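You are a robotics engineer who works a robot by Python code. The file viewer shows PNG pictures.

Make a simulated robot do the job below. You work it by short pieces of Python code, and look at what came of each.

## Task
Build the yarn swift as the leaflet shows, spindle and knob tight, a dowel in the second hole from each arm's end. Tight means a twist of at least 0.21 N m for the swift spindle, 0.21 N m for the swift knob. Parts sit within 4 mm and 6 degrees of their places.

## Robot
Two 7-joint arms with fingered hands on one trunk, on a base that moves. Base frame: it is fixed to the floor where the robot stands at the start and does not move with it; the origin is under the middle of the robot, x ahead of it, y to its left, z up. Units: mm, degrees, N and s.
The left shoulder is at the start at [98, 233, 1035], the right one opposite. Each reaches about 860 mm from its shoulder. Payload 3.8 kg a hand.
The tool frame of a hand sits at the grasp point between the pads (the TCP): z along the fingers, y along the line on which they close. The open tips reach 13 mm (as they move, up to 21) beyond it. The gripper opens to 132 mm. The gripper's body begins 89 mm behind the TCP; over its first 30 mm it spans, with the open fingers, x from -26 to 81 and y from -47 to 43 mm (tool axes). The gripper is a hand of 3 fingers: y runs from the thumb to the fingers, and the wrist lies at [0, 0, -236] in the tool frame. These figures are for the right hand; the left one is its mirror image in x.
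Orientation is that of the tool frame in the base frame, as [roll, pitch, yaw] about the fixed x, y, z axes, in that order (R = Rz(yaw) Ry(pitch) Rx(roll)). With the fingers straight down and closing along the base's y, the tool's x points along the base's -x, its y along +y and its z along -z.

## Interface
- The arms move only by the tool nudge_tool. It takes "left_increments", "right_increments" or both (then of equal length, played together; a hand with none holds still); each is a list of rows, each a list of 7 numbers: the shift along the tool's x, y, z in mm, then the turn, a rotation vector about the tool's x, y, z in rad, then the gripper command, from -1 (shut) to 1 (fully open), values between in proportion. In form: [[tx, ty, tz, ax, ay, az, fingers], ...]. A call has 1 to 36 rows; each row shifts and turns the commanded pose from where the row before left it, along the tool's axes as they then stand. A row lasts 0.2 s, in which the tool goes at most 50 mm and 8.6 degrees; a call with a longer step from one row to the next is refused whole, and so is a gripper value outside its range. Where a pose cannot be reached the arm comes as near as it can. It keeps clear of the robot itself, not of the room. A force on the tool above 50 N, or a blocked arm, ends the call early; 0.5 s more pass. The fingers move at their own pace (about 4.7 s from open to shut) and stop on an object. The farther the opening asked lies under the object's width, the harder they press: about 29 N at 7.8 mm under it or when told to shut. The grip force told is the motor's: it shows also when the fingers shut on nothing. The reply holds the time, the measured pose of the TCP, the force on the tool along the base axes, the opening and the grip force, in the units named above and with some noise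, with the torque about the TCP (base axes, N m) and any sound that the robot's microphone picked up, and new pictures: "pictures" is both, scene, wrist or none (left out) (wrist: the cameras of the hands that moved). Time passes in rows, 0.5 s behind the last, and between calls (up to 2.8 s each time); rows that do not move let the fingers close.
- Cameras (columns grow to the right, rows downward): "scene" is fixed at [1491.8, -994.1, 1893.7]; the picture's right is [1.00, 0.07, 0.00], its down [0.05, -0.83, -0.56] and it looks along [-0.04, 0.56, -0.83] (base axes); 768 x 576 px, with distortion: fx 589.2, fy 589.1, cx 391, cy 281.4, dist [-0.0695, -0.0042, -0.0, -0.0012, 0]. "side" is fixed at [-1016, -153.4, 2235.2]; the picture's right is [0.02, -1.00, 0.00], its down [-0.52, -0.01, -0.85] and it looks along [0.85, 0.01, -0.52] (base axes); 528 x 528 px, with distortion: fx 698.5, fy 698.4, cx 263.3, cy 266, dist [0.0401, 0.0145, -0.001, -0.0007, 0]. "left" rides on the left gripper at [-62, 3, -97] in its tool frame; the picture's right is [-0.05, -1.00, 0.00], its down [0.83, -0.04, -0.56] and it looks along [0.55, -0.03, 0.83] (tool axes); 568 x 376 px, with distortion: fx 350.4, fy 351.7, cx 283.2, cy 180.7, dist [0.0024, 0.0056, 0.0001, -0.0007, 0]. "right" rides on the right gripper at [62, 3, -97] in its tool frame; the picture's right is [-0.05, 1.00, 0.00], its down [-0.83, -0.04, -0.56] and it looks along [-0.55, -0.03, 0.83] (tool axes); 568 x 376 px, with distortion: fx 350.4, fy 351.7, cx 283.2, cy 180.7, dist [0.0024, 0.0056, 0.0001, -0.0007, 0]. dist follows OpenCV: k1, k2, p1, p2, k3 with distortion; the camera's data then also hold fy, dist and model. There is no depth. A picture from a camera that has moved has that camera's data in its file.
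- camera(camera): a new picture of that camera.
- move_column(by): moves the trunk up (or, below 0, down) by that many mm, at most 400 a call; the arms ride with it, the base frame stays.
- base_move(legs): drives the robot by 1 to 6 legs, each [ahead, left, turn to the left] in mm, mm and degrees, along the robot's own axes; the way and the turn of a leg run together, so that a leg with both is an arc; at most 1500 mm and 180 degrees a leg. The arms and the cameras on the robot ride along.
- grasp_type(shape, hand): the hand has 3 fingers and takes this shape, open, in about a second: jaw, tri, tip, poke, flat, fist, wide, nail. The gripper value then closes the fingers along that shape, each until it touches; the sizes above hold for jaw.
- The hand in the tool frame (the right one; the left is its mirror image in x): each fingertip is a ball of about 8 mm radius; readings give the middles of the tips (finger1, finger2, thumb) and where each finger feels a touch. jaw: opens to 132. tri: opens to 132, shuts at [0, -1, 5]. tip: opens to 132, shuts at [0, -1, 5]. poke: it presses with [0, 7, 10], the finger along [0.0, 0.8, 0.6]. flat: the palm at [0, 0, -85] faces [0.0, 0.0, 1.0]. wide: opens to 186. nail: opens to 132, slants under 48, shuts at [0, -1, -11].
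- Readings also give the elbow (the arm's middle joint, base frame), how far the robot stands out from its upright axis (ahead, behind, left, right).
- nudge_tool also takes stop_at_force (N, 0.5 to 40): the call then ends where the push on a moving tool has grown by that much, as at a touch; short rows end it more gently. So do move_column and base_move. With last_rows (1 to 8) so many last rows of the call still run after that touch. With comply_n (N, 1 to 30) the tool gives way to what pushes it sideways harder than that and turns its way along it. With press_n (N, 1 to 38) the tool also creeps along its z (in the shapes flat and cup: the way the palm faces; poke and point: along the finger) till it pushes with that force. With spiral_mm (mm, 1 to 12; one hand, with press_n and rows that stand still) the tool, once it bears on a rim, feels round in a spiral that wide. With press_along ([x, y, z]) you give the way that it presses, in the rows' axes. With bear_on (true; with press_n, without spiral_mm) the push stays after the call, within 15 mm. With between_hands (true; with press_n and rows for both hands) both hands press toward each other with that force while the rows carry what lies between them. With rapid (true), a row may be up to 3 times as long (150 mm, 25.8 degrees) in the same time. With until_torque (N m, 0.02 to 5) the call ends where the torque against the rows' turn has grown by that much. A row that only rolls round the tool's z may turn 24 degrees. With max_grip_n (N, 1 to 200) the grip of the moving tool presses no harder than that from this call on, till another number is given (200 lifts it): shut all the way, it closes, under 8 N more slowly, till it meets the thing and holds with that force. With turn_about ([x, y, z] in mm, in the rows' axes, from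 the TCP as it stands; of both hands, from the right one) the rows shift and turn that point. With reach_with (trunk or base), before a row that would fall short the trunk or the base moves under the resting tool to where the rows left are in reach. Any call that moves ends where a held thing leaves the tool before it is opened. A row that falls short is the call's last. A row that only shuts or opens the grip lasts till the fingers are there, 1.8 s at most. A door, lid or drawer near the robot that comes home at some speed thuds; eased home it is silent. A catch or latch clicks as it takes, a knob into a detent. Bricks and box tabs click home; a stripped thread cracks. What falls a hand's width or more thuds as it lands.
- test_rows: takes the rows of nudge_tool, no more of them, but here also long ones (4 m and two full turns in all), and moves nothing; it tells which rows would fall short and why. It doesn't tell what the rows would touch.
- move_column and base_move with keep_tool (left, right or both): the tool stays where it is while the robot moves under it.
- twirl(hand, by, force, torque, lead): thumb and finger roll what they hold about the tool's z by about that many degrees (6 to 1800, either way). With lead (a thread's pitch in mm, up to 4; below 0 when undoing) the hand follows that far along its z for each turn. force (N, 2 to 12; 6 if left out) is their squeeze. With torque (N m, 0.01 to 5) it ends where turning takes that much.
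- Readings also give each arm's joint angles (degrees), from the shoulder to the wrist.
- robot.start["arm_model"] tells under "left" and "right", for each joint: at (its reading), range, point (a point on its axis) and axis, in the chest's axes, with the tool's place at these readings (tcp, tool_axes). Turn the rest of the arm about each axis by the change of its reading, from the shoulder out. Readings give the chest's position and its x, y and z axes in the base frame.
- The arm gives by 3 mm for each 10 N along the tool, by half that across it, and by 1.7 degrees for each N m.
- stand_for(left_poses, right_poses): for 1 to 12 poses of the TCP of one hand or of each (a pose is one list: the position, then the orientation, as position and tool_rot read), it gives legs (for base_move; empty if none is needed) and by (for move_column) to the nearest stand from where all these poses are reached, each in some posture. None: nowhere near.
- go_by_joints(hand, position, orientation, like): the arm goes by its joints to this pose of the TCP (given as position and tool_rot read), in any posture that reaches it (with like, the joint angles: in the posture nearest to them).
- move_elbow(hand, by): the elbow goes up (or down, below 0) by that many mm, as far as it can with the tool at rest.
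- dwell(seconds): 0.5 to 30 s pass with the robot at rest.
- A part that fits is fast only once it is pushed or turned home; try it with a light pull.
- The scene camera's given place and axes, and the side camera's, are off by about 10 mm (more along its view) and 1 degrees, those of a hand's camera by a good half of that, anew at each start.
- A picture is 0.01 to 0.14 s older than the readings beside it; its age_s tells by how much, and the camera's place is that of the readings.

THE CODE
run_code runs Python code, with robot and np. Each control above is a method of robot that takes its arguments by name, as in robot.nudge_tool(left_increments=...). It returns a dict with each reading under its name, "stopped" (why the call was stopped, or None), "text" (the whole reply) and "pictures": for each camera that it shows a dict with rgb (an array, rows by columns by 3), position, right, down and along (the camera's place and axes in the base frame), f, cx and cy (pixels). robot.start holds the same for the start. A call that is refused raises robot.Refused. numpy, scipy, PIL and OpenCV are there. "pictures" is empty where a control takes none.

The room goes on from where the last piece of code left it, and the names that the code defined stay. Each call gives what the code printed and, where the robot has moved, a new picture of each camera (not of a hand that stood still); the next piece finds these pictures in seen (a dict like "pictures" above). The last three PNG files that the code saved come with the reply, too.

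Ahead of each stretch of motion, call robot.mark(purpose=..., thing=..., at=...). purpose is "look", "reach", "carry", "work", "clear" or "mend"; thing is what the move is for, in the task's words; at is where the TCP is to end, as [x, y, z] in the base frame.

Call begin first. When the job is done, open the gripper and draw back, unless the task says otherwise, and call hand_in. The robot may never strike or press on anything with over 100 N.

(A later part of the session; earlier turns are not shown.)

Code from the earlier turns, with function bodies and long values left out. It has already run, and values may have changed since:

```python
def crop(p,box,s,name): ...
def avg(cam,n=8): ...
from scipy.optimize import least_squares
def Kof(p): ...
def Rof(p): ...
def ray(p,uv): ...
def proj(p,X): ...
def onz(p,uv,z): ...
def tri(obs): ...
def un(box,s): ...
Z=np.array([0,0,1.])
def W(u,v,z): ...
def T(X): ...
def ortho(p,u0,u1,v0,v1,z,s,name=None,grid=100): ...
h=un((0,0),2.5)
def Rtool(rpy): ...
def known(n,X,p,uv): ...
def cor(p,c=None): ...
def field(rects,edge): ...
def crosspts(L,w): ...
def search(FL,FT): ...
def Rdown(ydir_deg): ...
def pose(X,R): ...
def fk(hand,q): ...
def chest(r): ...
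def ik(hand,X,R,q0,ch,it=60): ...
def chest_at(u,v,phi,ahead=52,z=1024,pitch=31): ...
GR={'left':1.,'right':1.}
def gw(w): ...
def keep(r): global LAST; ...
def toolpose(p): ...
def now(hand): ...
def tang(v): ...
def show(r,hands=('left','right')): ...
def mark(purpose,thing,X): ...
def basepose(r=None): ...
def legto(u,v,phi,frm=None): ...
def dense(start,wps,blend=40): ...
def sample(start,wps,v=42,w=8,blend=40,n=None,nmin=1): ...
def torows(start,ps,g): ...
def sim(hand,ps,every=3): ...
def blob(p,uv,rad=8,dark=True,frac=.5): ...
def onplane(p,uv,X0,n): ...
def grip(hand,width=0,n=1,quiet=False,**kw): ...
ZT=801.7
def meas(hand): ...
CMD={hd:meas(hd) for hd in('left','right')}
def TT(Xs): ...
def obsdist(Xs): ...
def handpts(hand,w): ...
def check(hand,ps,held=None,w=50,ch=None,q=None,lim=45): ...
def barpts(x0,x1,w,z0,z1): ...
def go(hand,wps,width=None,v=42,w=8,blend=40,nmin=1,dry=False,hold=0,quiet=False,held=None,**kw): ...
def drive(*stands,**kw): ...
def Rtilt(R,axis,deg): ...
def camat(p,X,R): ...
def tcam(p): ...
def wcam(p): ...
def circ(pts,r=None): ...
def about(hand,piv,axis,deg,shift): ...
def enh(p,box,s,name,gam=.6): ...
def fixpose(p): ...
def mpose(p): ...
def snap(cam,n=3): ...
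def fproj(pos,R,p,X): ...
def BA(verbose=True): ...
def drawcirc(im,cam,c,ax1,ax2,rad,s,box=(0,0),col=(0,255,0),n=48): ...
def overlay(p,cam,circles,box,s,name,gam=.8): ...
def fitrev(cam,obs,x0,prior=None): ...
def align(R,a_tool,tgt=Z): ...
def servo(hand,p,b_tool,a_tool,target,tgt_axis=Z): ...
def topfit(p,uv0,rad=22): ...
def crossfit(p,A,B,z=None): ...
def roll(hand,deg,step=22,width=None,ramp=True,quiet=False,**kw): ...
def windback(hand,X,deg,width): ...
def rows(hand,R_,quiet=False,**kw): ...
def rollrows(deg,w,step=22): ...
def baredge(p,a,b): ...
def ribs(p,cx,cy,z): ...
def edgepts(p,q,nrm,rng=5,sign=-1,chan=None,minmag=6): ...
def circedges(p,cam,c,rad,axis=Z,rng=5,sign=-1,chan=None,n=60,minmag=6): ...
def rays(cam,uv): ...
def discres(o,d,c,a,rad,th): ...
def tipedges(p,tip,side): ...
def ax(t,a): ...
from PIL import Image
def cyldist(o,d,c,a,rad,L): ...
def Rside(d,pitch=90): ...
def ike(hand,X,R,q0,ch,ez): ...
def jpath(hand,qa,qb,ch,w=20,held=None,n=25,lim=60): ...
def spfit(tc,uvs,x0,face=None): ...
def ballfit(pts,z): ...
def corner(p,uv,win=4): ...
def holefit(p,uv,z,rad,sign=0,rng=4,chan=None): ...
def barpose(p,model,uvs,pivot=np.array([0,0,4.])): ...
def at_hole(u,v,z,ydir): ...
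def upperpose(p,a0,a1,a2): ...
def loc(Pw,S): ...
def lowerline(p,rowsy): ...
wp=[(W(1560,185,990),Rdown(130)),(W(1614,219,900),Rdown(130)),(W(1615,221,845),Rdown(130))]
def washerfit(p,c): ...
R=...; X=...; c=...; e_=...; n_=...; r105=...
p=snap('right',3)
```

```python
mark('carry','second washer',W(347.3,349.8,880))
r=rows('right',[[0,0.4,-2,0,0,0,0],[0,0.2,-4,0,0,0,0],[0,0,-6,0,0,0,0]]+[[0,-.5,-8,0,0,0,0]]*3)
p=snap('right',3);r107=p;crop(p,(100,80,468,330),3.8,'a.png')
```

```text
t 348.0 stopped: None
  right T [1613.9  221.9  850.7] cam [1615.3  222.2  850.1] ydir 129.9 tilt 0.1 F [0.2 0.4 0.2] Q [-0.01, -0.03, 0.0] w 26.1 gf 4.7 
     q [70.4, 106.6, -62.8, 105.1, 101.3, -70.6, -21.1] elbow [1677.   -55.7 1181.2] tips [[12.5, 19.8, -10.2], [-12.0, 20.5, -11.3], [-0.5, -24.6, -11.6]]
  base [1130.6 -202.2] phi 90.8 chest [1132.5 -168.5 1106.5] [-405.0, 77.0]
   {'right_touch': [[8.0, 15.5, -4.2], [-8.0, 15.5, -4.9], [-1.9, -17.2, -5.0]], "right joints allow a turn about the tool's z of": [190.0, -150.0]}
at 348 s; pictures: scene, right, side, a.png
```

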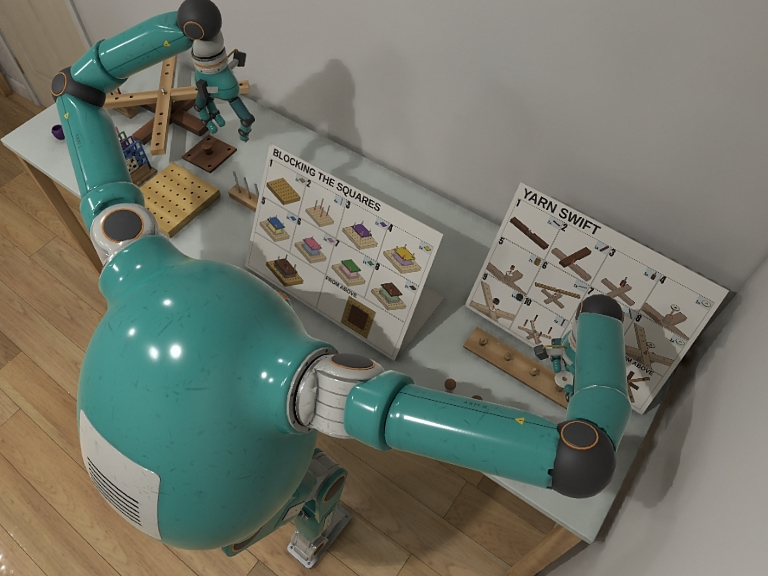

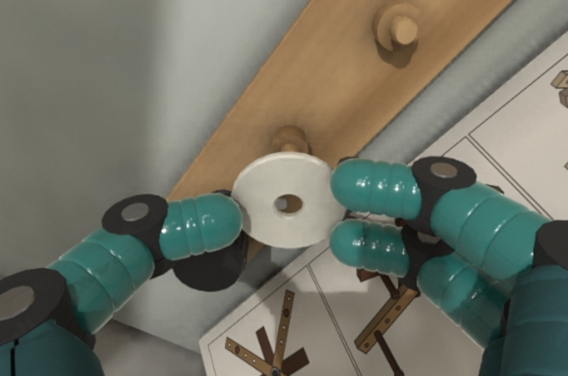

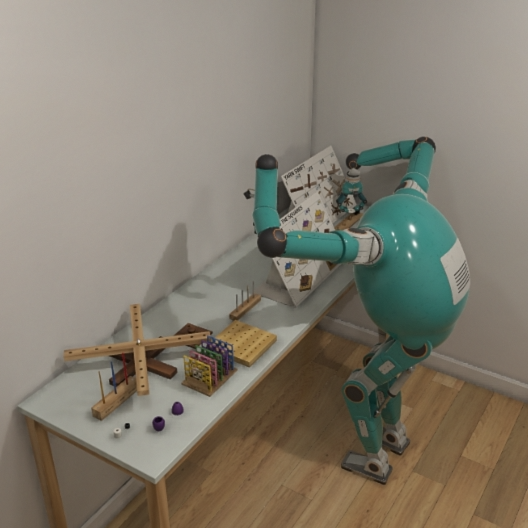

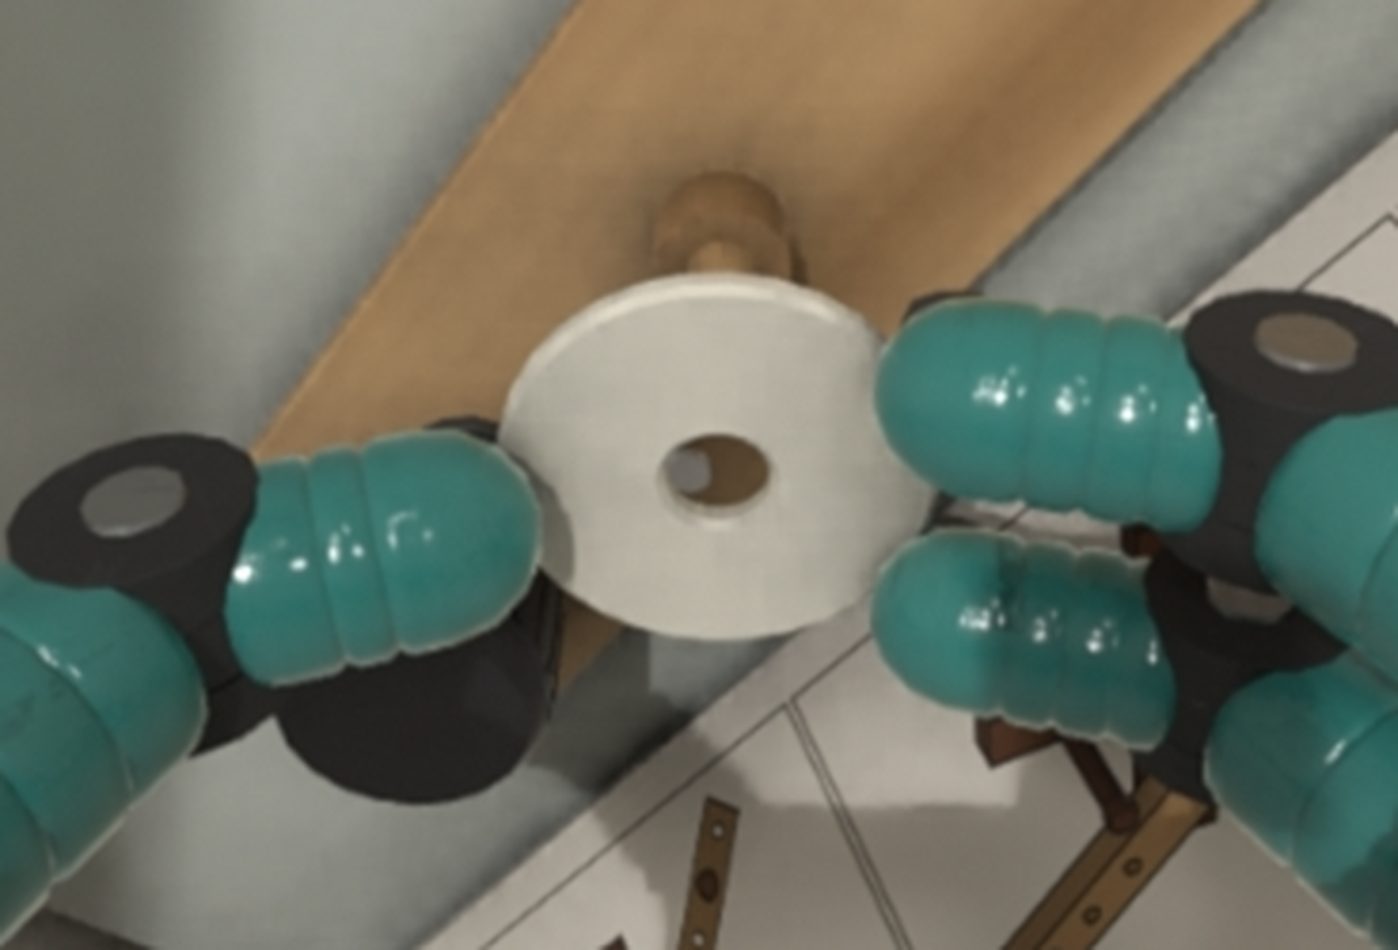

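```python
r=go('right',[(W(1610,212,910),Rdown(133)),(W(1560,180,990),Rdown(145)),(W(1425,112,1020),Rdown(165))],v=36)
if not r['stopped'] and 'right_touch' in r:
    r=drive((410,-196,90))
    if not r['stopped'] and 'right_touch' in r:
        r=go('right',[(W(420,310,1008),Rdown(180)),(W(347,349.5,962),Rdown(180))],blend=60,v=38)
        p=snap('right',4);r108=p;crop(p,(0,0,568,376),2.5,'a.png');crop(p,(220,80,360,260),6,'b.png')
```

```text
t 350.7 stopped: None
  right T [1425.6  111.7 1021.3] cam [1424.7  111.4 1022.2] ydir 164.9 tilt 0.5 F [ 0.7 -0.4 -0.6] Q [-0.0, 0.02, 0.0] w 25.7 gf 5.0 
     q [94.3, 106.4, -41.6, 137.3, 121.2, -96.8, -13.5] elbow [1669.9  -49.5 1207.6] tips [[12.5, 19.8, -10.2], [-12.0, 20.5, -11.3], [-0.5, -24.6, -11.6]]
  base [1130.6 -202.2] phi 90.8 chest [1133.7 -168.3 1105.1] [-405.0, 77.0]
   {'right_touch': [[7.9, 15.5, -5.1], [-8.1, 15.8, -5.4], [-1.9, -18.3, -5.3]], "right joints allow a turn about the tool's z of": [180.0, -170.0]}
   target [1425.  112. 1020.] meas [1425.1  111.5 1021.7]
t 357.1 stopped: None
  left T [ 134.1  188.9 1115.2] cam [ 133.4  188.8 1116.1] ydir -176.0 tilt 0.2 F [0.4 0.3 0.2] Q [-0.01, -0.03, 0.03] w 51.9 gf 0.0 
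     q [112.6, 89.7, -47.3, 113.7, -59.4, 115.0, -25.5] elbow [ -77.6   37.2 1212.7] tips [[-12.7, 32.8, 5.1], [11.9, 33.5, 5.4], [0.1, -34.7, 4.4]]
  right T [ 715.   116.2 1020.6] cam [ 715.7  116.4 1022.6] ydir 164.2 tilt 0.4 F [0.1 0.9 0.4] Q [0.01, -0.03, -0.01] w 25.7 gf 5.2 
     q [94.2, 106.3, -41.7, 137.2, 121.2, -96.8, -13.5] elbow [ 959.1  -48.7 1209.8] tips [[12.5, 19.8, -10.2], [-12.0, 20.5, -11.3], [-0.5, -24.6, -11.6]]
  base [ 424.  -194.3] phi 89.9 chest [ 421.6 -160.5 1105.3] [-404.0, 77.0]
   {'right_touch': [[7.7, 15.6, -4.9], [-8.7, 16.4, -5.3], [-2.1, -17.9, -5.5]]}
t 360.4 stopped: None
  right T [348.3 347.6 959.8] cam [348.8 346.9 960.3] ydir 179.9 tilt 0.2 F [0.6 0.7 0. ] Q [0.05, 0.01, -0.02] w 25.5 gf 4.5 
     q [119.3, 22.1, -69.5, 62.3, 93.2, -97.3, -23.5] elbow [ 605.   201.9 1155.7] tips [[12.8, 18.8, -11.1], [-12.0, 20.5, -11.3], [-0.3, -24.1, -10.5]]
  base [ 424.2 -194.3] phi 89.9 chest [ 422.3 -161.7 1105.9] [-404.0, 77.0]
   {'right_touch': [[7.5, 15.0, -5.1], [-8.1, 16.4, -6.0], [-0.3, -17.8, -4.5]], "right joints allow a turn about the tool's z of": [200.0, -140.0]}
   target [347.  349.5 962. ] meas [348.5 347.3 960. ]
at 360 s; pictures: scene, right, left, side, a.png, b.png
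```

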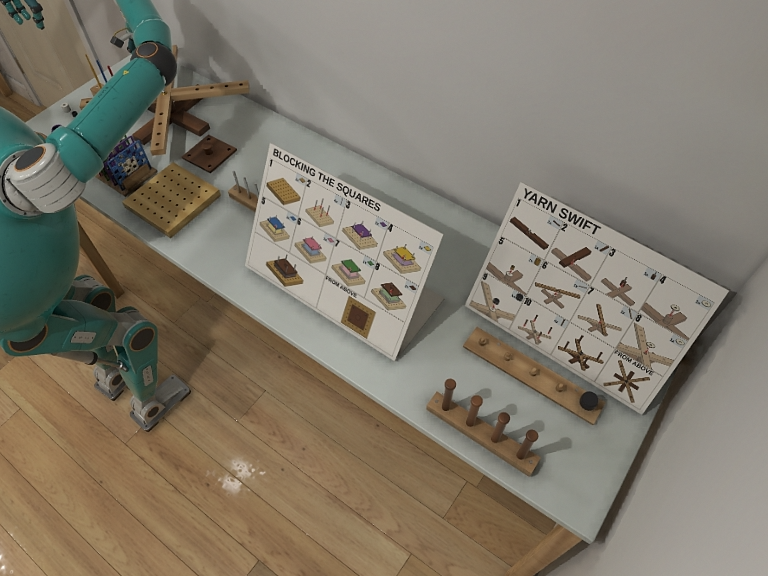

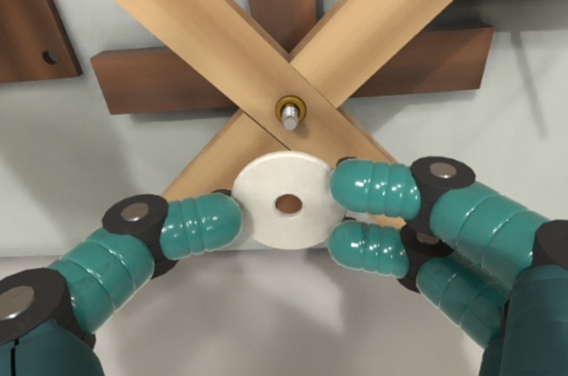

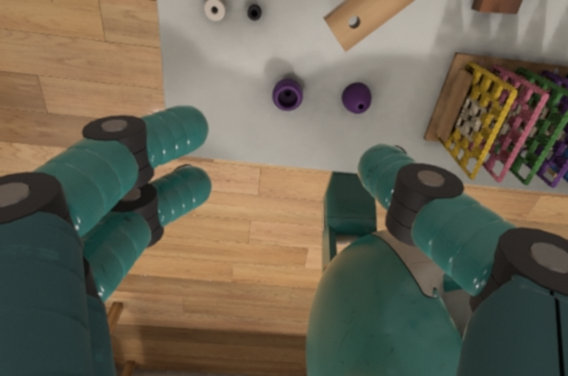

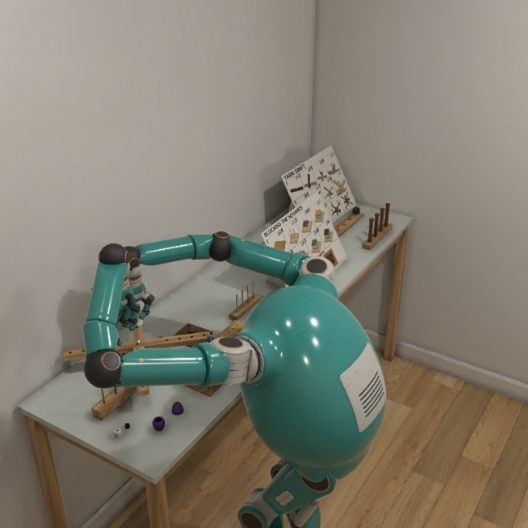

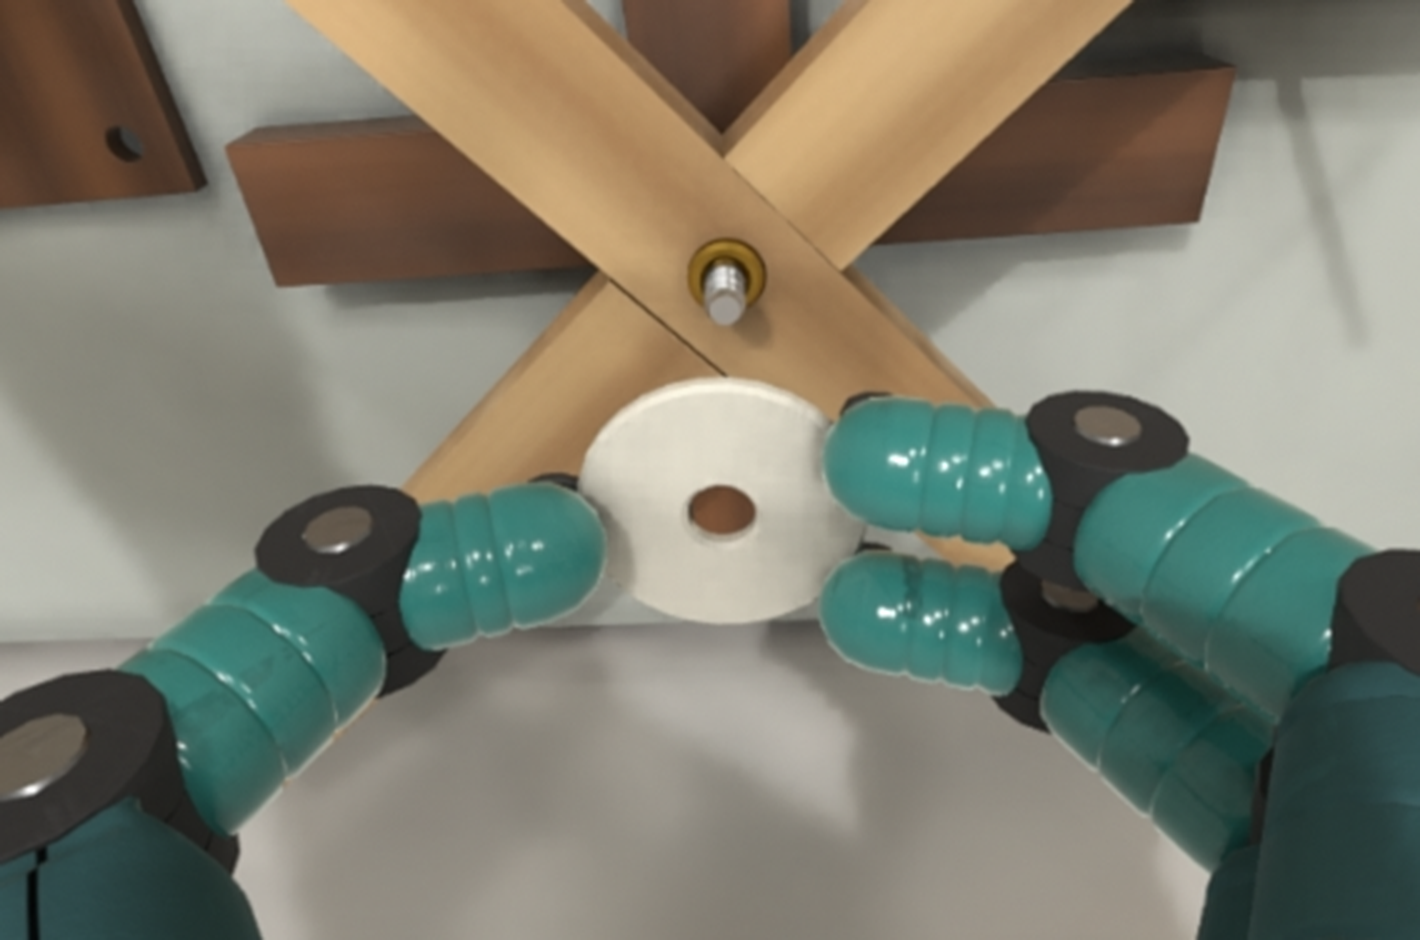

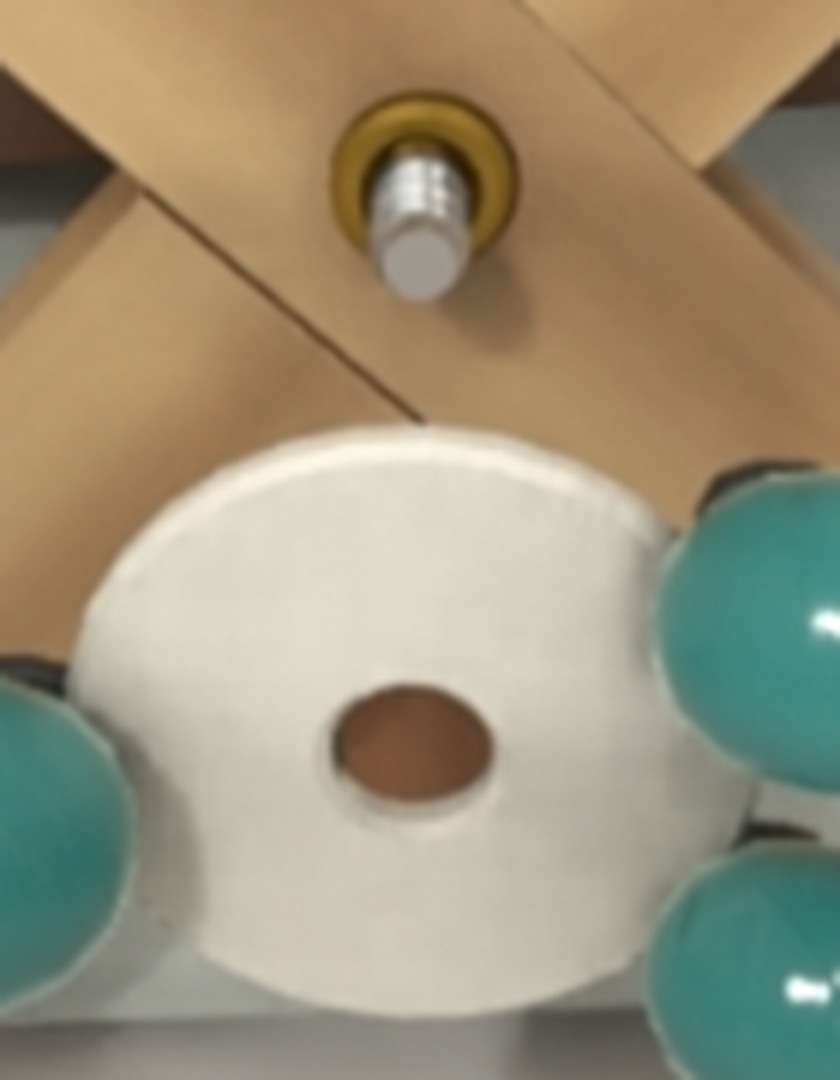

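```python
u_=un((220,80,360,260),6);tc=tcam(p);cam=cor(p)
HW=onz(tc,u_(413,742),-5.5);ST=onz(cam,u_(420,263),ZT+99);X,R=toolpose(p);print(HW,T(ST),R.T@(ST-X))
Xn,Rn=servo('right',p,HW,None,ST+4*Z)
r=go('right',[(Xn,Rn)],v=22)
p=snap('right',4);r109=p;crop(p,(255,170,325,240),12,'b.png')
X,R=toolpose(p);print(R.T@(ST-X))
```

```text
[ 0.3 -0.5 -5.5] [348.  348.3 900.7] [-0.9  0.3 59.3]
t 361.6 stopped: None
  right T [345.8 350.6 899.6] cam [346.2 350.6 900.3] ydir 179.9 tilt 0.4 F [ 0.7  0.4 -0.2] Q [-0.02, -0.02, 0.01] w 25.5 gf 5.3 
     q [113.8, 20.8, -71.3, 63.3, 89.2, -92.7, -23.2] elbow [ 608.2  205.7 1119.2] tips [[12.8, 18.8, -11.1], [-12.0, 20.5, -11.3], [-0.3, -24.1, -10.5]]
  base [ 424.2 -194.3] phi 89.9 chest [ 422.4 -161.6 1105.9] [-404.0, 77.0]
   {'right_touch': [[7.5, 14.9, -5.1], [-8.6, 16.6, -6.4], [-1.3, -17.8, -3.6]], "right joints allow a turn about the tool's z of": [190.0, -140.0]}
   target [345.9 350.9 901.2] meas [346.  350.6 899.9]
[ 2.3 -2.  -0.8]
at 362 s; pictures: scene, right, side, b.png
```

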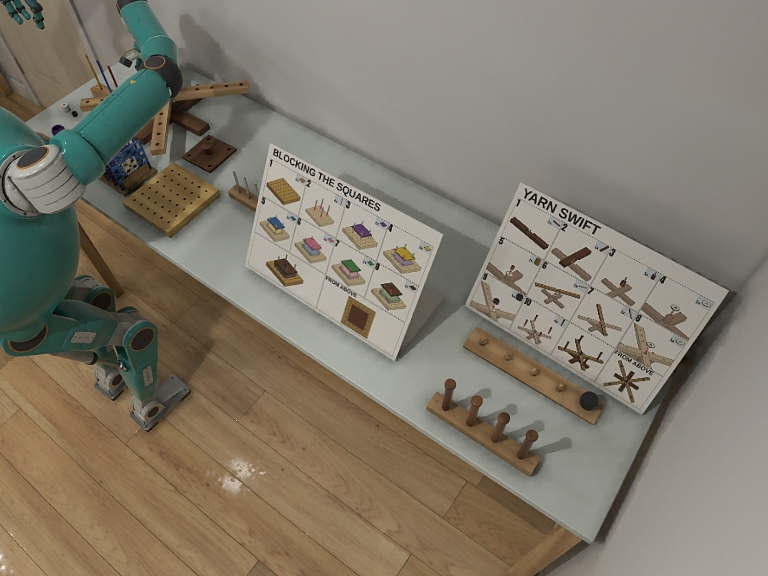

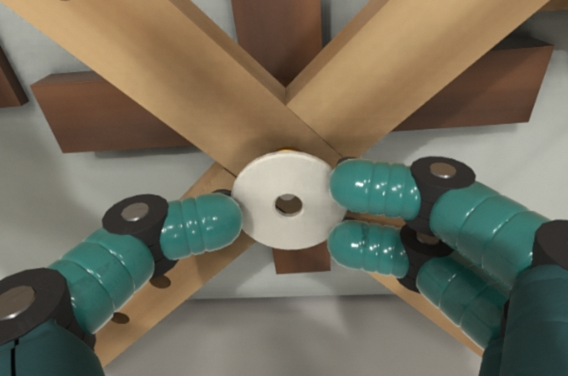

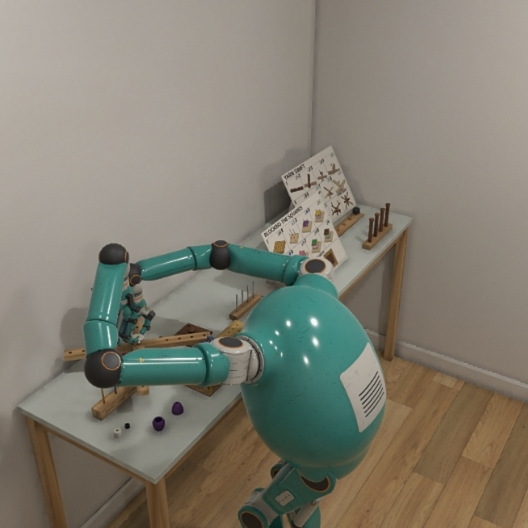

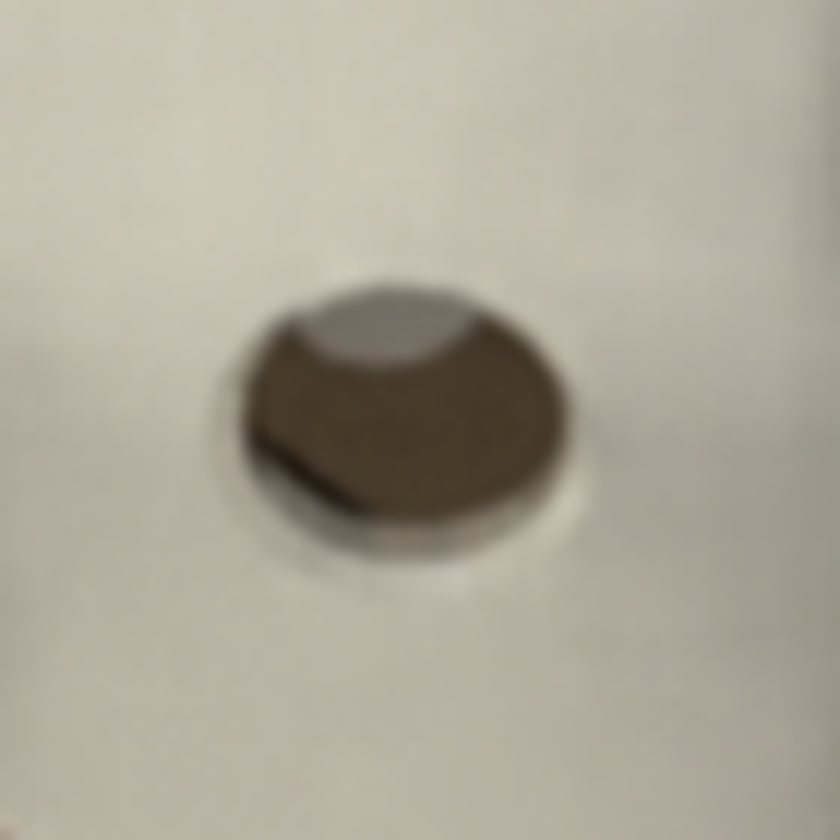

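```python
u_=un((255,170,325,240),12);cam=cor(p)
S2=onz(cam,u_(381,368),ZT+99)+3.05*R[:,0];d=R.T@(S2-X)-HW;print(d)
r=rows('right',[[d[0],d[1]*.8,.6,0,0,0,0],[0,0,1.4,0,0,0,0],[0,0,2,0,0,0,0]]+[[0,0,3,0,0,0,0]]*4+[[0,0,2.3,0,0,0,0],[0,0,1.2,0,0,0,0]],stop_at_force=2)
p=snap('right',4);r110=p;crop(p,(100,80,468,330),3.8,'a.png')
```

```text
[ 0.8 -0.8  4.7]
t 363.6 stopped: None
  right T [347.9 350.9 880.4] cam [346.9 350.2 881.4] ydir 179.9 tilt 0.4 F [ 0.2 -0.3  0.4] Q [0.03, 0.02, 0.02] w 25.1 gf 4.8 
     q [112.9, 20.9, -73.5, 63.9, 89.5, -90.3, -23.0] elbow [ 611.6  208.7 1111. ] tips [[11.9, 20.7, -10.9], [-12.0, 20.5, -11.3], [-0.3, -24.1, -10.5]]
  base [ 424.2 -194.3] phi 89.9 chest [ 423.1 -160.9 1105.4] [-404.0, 77.0]
   {'right_touch': [[8.3, 16.1, -5.3], [-8.6, 16.1, -4.5], [-1.9, -18.4, -4.5]], "right joints allow a turn about the tool's z of": [190.0, -140.0]}
at 364 s; pictures: scene, right, side, a.png
```

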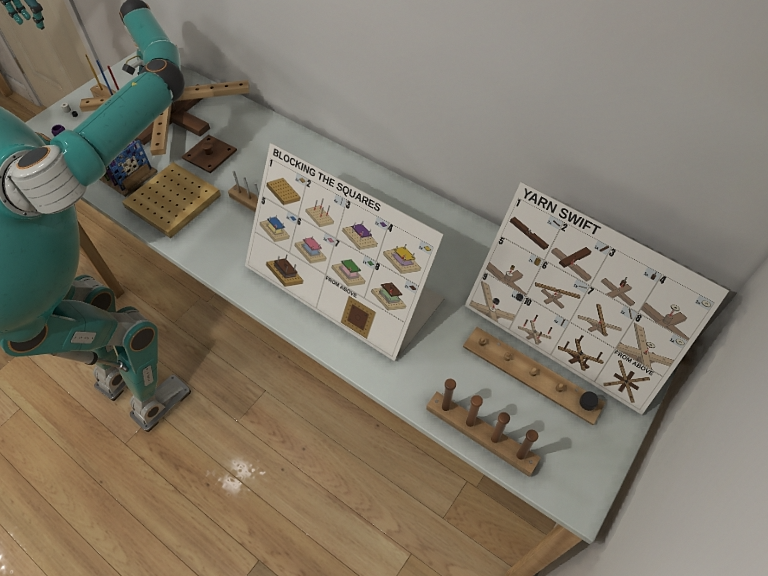

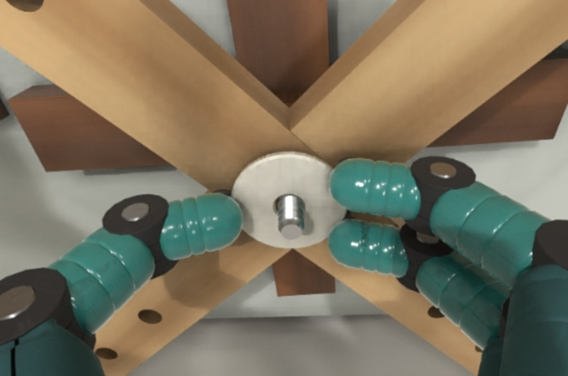

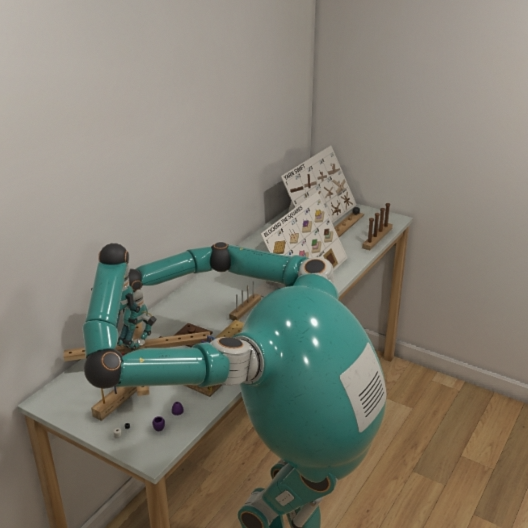

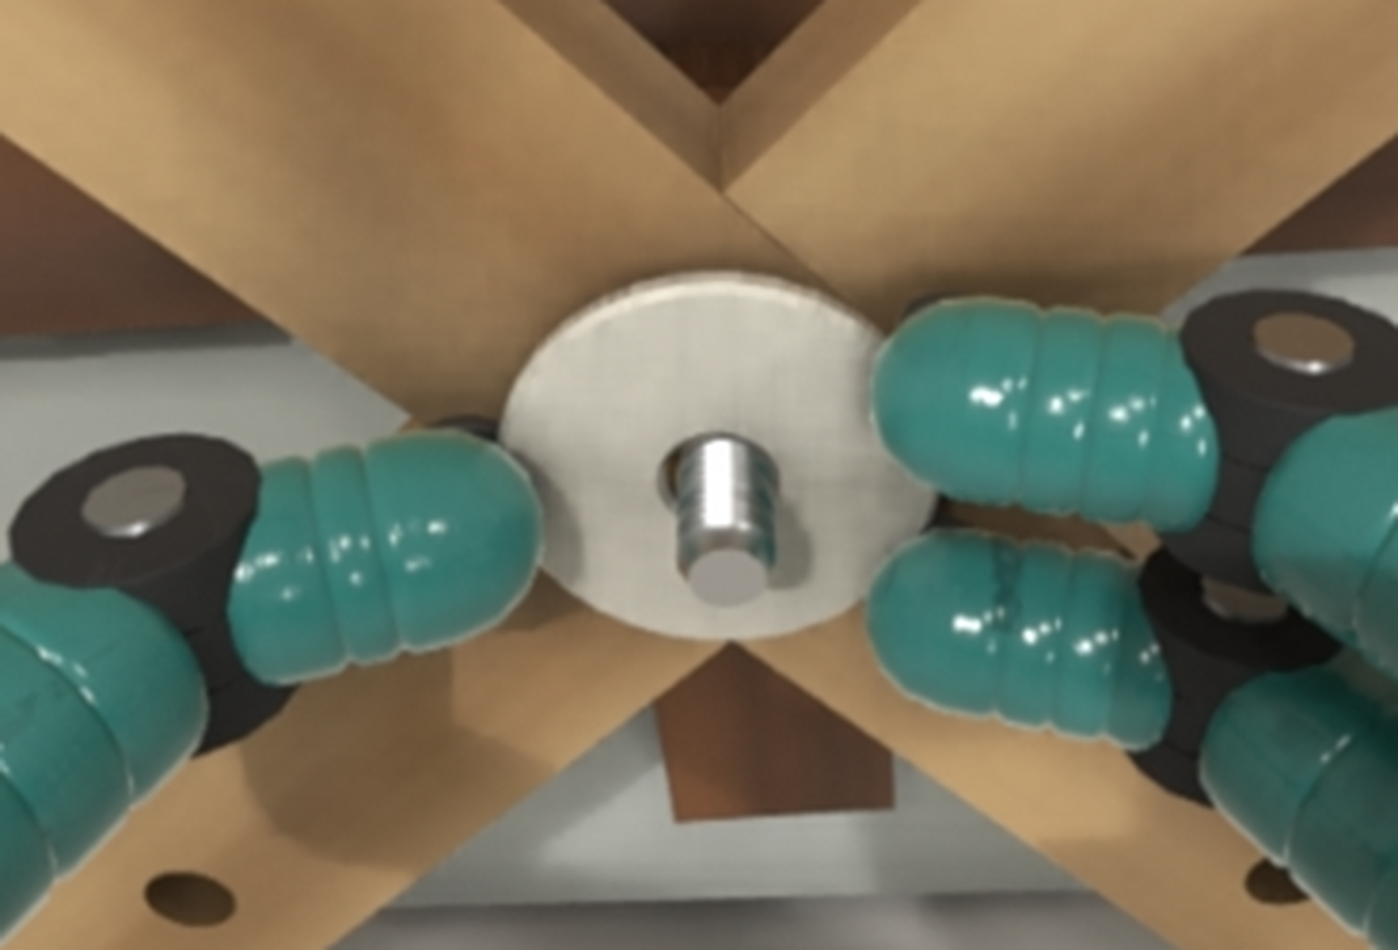

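```python
mark('clear','second washer',W(715,115,1020))
r=grip('right',40,quiet=True)
r111=snap('right',3);crop(r111,(100,80,468,330),3,'a.png')
Xc,Rc=CMD['right']
r=go('right',[(Xc+40*Z,Rc),(W(400,315,985),Rdown(175))],v=28,blend=15,quiet=True);print(r['stopped'])
r112=snap('right',3)
r=keep(robot.grasp_type(shape='jaw',hand='right'));GR['right']=1
mark('reach','swift knob',W(1675,222,836))
r=go('right',[(W(715,115,1020),Rdown(150))],width=48,max_grip_n=200)
r=drive((1165,-205,90))
wp=[(W(1610,185,990),Rdown(150)),(W(1673,220,915),Rdown(150)),(W(1675,222,875),Rdown(150))]
go('right',wp+[(W(1675,222,836),Rdown(150))],dry=True,width=48)
crop(r105,(110,240,270,376),7,'b.png')
```

```text
None
t 370.3 stopped: None
  right T [ 716.7  115.2 1017.6] cam [ 717.7  113.4 1017.7] ydir 150.1 tilt 0.1 F [0.4 0.1 0. ] Q [0.04, -0.05, -0.02] w 47.4 gf 0.1 
     q [101.1, 107.8, -50.1, 138.6, 120.6, -94.9, -0.1] elbow [ 962.1  -52.7 1209.7] tips [[11.7, 31.8, 4.5], [-11.5, 32.2, 6.1], [-0.2, -32.8, 4.2]]
  base [ 424.2 -194.3] phi 89.9 chest [ 421.3 -162.2 1106.6] [-404.0, 77.0]
   {"right joints allow a turn about the tool's z of": [170.0, -170.0]}
   target [ 715.  115. 1020.] meas [ 717.2  114.3 1017.6]
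t 377.2 stopped: None
  left T [ 861.7  179.1 1116.5] cam [ 861.2  179.7 1116.5] ydir -175.3 tilt 0.1 F [0.2 0.1 0.4] Q [0.0, -0.02, -0.01] w 51.9 gf 0.2 
     q [112.3, 89.7, -47.5, 113.8, -59.5, 114.8, -25.6] elbow [ 644.9   24.1 1212.7] tips [[-12.7, 32.8, 5.1], [11.9, 33.5, 5.4], [0.1, -34.7, 4.4]]
  right T [1444.6  112.  1018.1] cam [1443.3  111.7 1018.2] ydir 150.8 tilt 0.3 F [-0.2 -0.3  0.2] Q [0.02, 0.0, 0.02] w 47.5 gf 0.1 
     q [101.1, 107.6, -50.1, 138.4, 120.6, -95.2, -0.1] elbow [1688.6  -54.  1210.1] tips [[11.7, 31.8, 4.5], [-11.5, 32.2, 6.1], [-0.2, -32.8, 4.2]]
  base [1157.8 -198.6] phi 90.7 chest [1153.  -167.4 1107.9] [-405.0, 76.0]
ikerr 0.2 q [ 79. 107. -76.  99. 104. -67. -49.] elbow [1697.4  -54.3 1184.7] [((11, 25), ('hand', 'pboard')), ((23, 25), ('hand', 'leafY'))]
11 every row is in reach
at 377 s; pictures: scene, right, left, side, a.png, b.png
```

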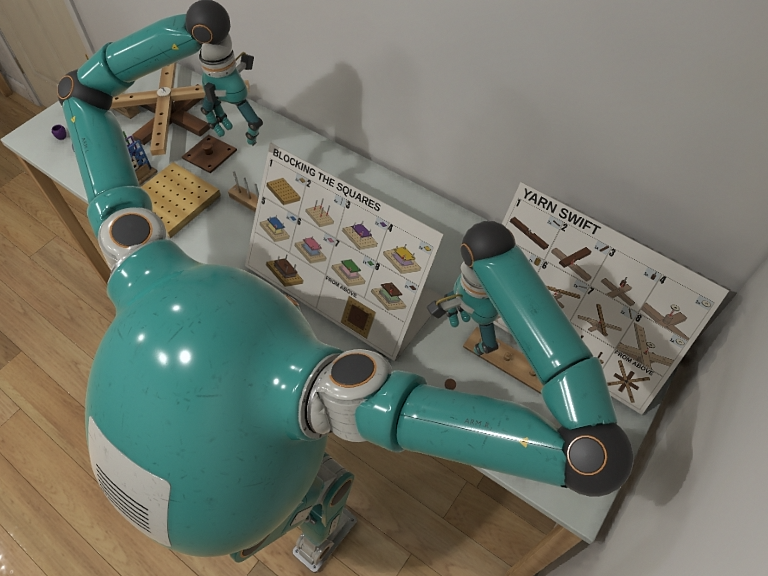

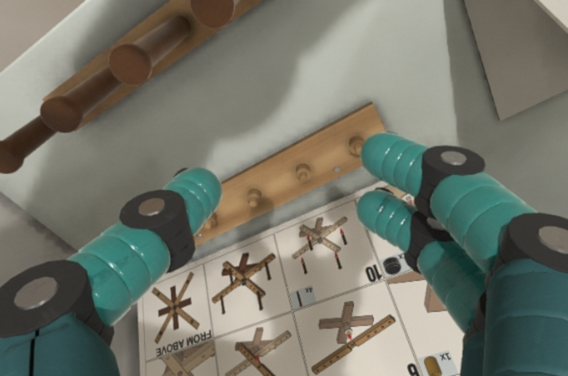

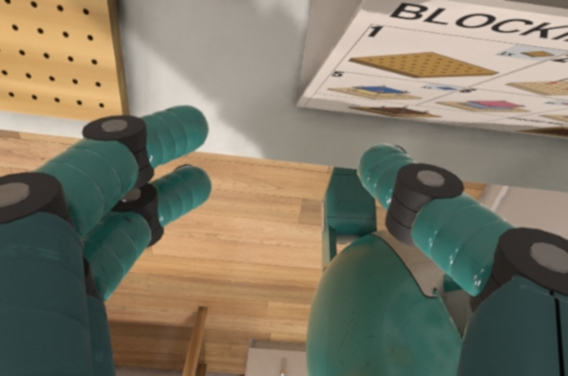

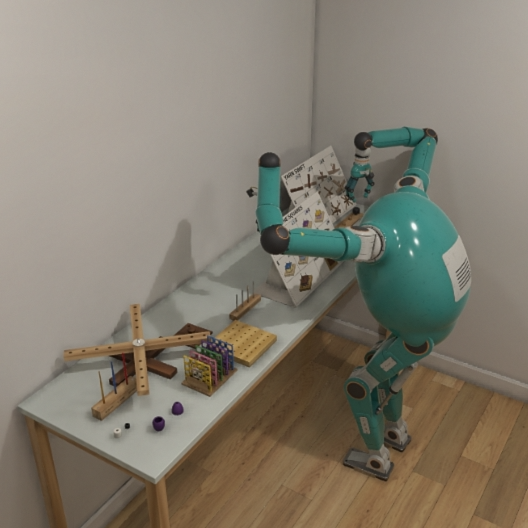

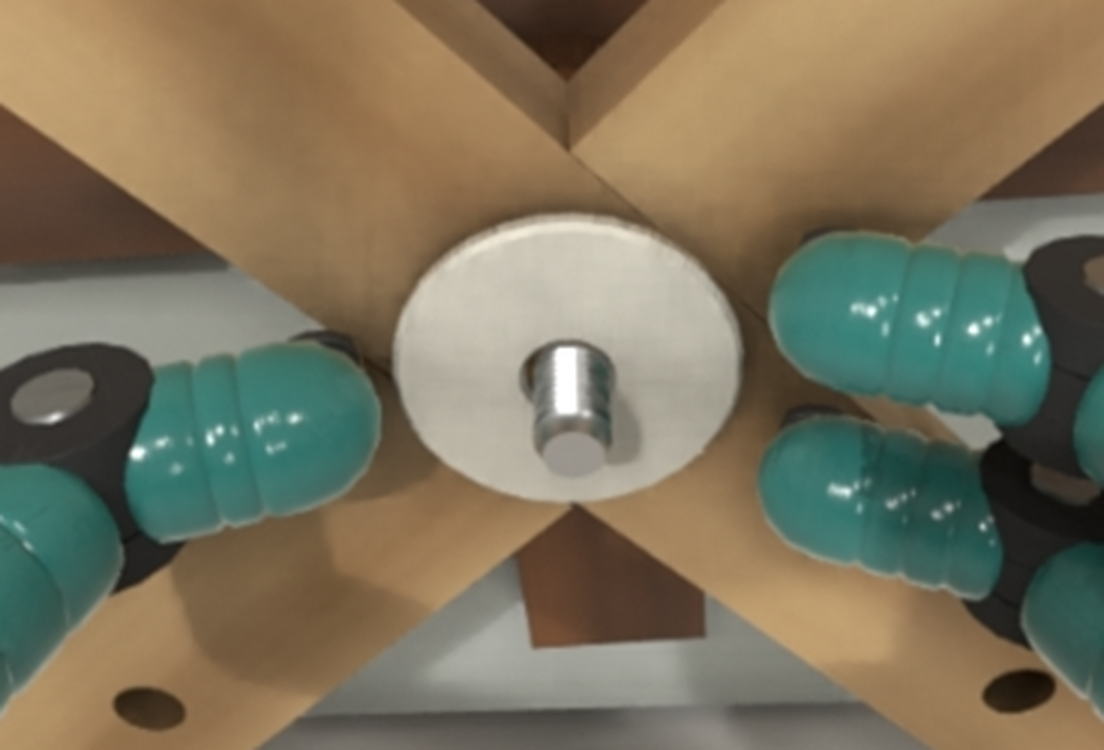

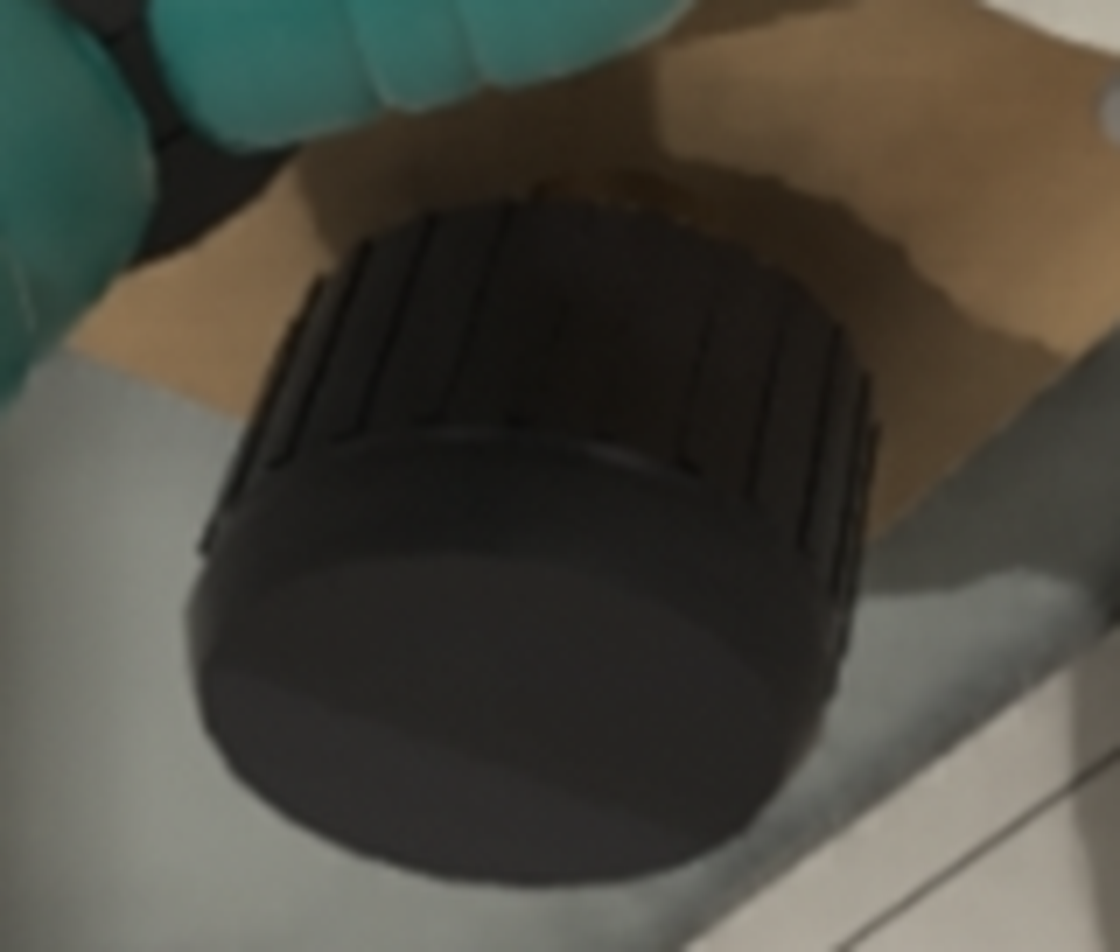

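```python
r113=snap('right',3)
r=go('right',wp,width=50)
p=snap('right',4);r114=p
u_=un((110,240,270,376),7);cm=cor(r105)
def rad_at(cm,uv,c,z): return np.linalg.norm(onz(cm,uv,z)[:2]-c[:2])
c=W(1675,221.8,0)
for nm,pts in dict(bottom=[(370,240),(500,203),(640,207),(800,285)],ribtop=[(275,468),(430,420),(600,438),(755,500)],top=[(203,665),(300,578),(480,553),(700,630),(790,750),(700,855),(540,886),(300,820)]).items():
    s=least_squares(lambda x:[rad_at(cm,u_(*a),c,ZT+x[0])-x[1] for a in pts],[30,17]);print(nm,s.x,abs(s.fun).max())
Image.fromarray(((p['rgb']/255.)**.6*255).astype(np.uint8)).crop((200,70,380,230)).resize((1080,960),Image.LANCZOS).save('a.png')
```

```text
t 379.7 stopped: None
  right T [1676.4  222.9  874.2] cam [1675.4  222.   875. ] ydir 150.3 tilt 0.3 F [ 0.4 -0.2  0.6] Q [0.03, -0.02, 0.02] w 49.0 gf 0.1 
     q [77.4, 109.5, -69.5, 99.0, 105.2, -72.8, -50.3] elbow [1696.3  -63.8 1193.2] tips [[11.7, 31.8, 4.5], [-12.5, 32.8, 4.5], [0.0, -34.0, 4.1]]
  base [1157.9 -198.7] phi 90.7 chest [1153.5 -167.5 1107.9] [-405.0, 76.0]
   {"right joints allow a turn about the tool's z of": [220.0, -120.0]}
   target [1675.  222.  875.] meas [1675.9  222.4  874.6]
bottom [18.5 16.3] 0.24063216566064582
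ribtop [33.1 16.6] 0.2817469114196349
top [39.  14.6] 0.35963122744482234
at 380 s; pictures: scene, right, side, a.png
```

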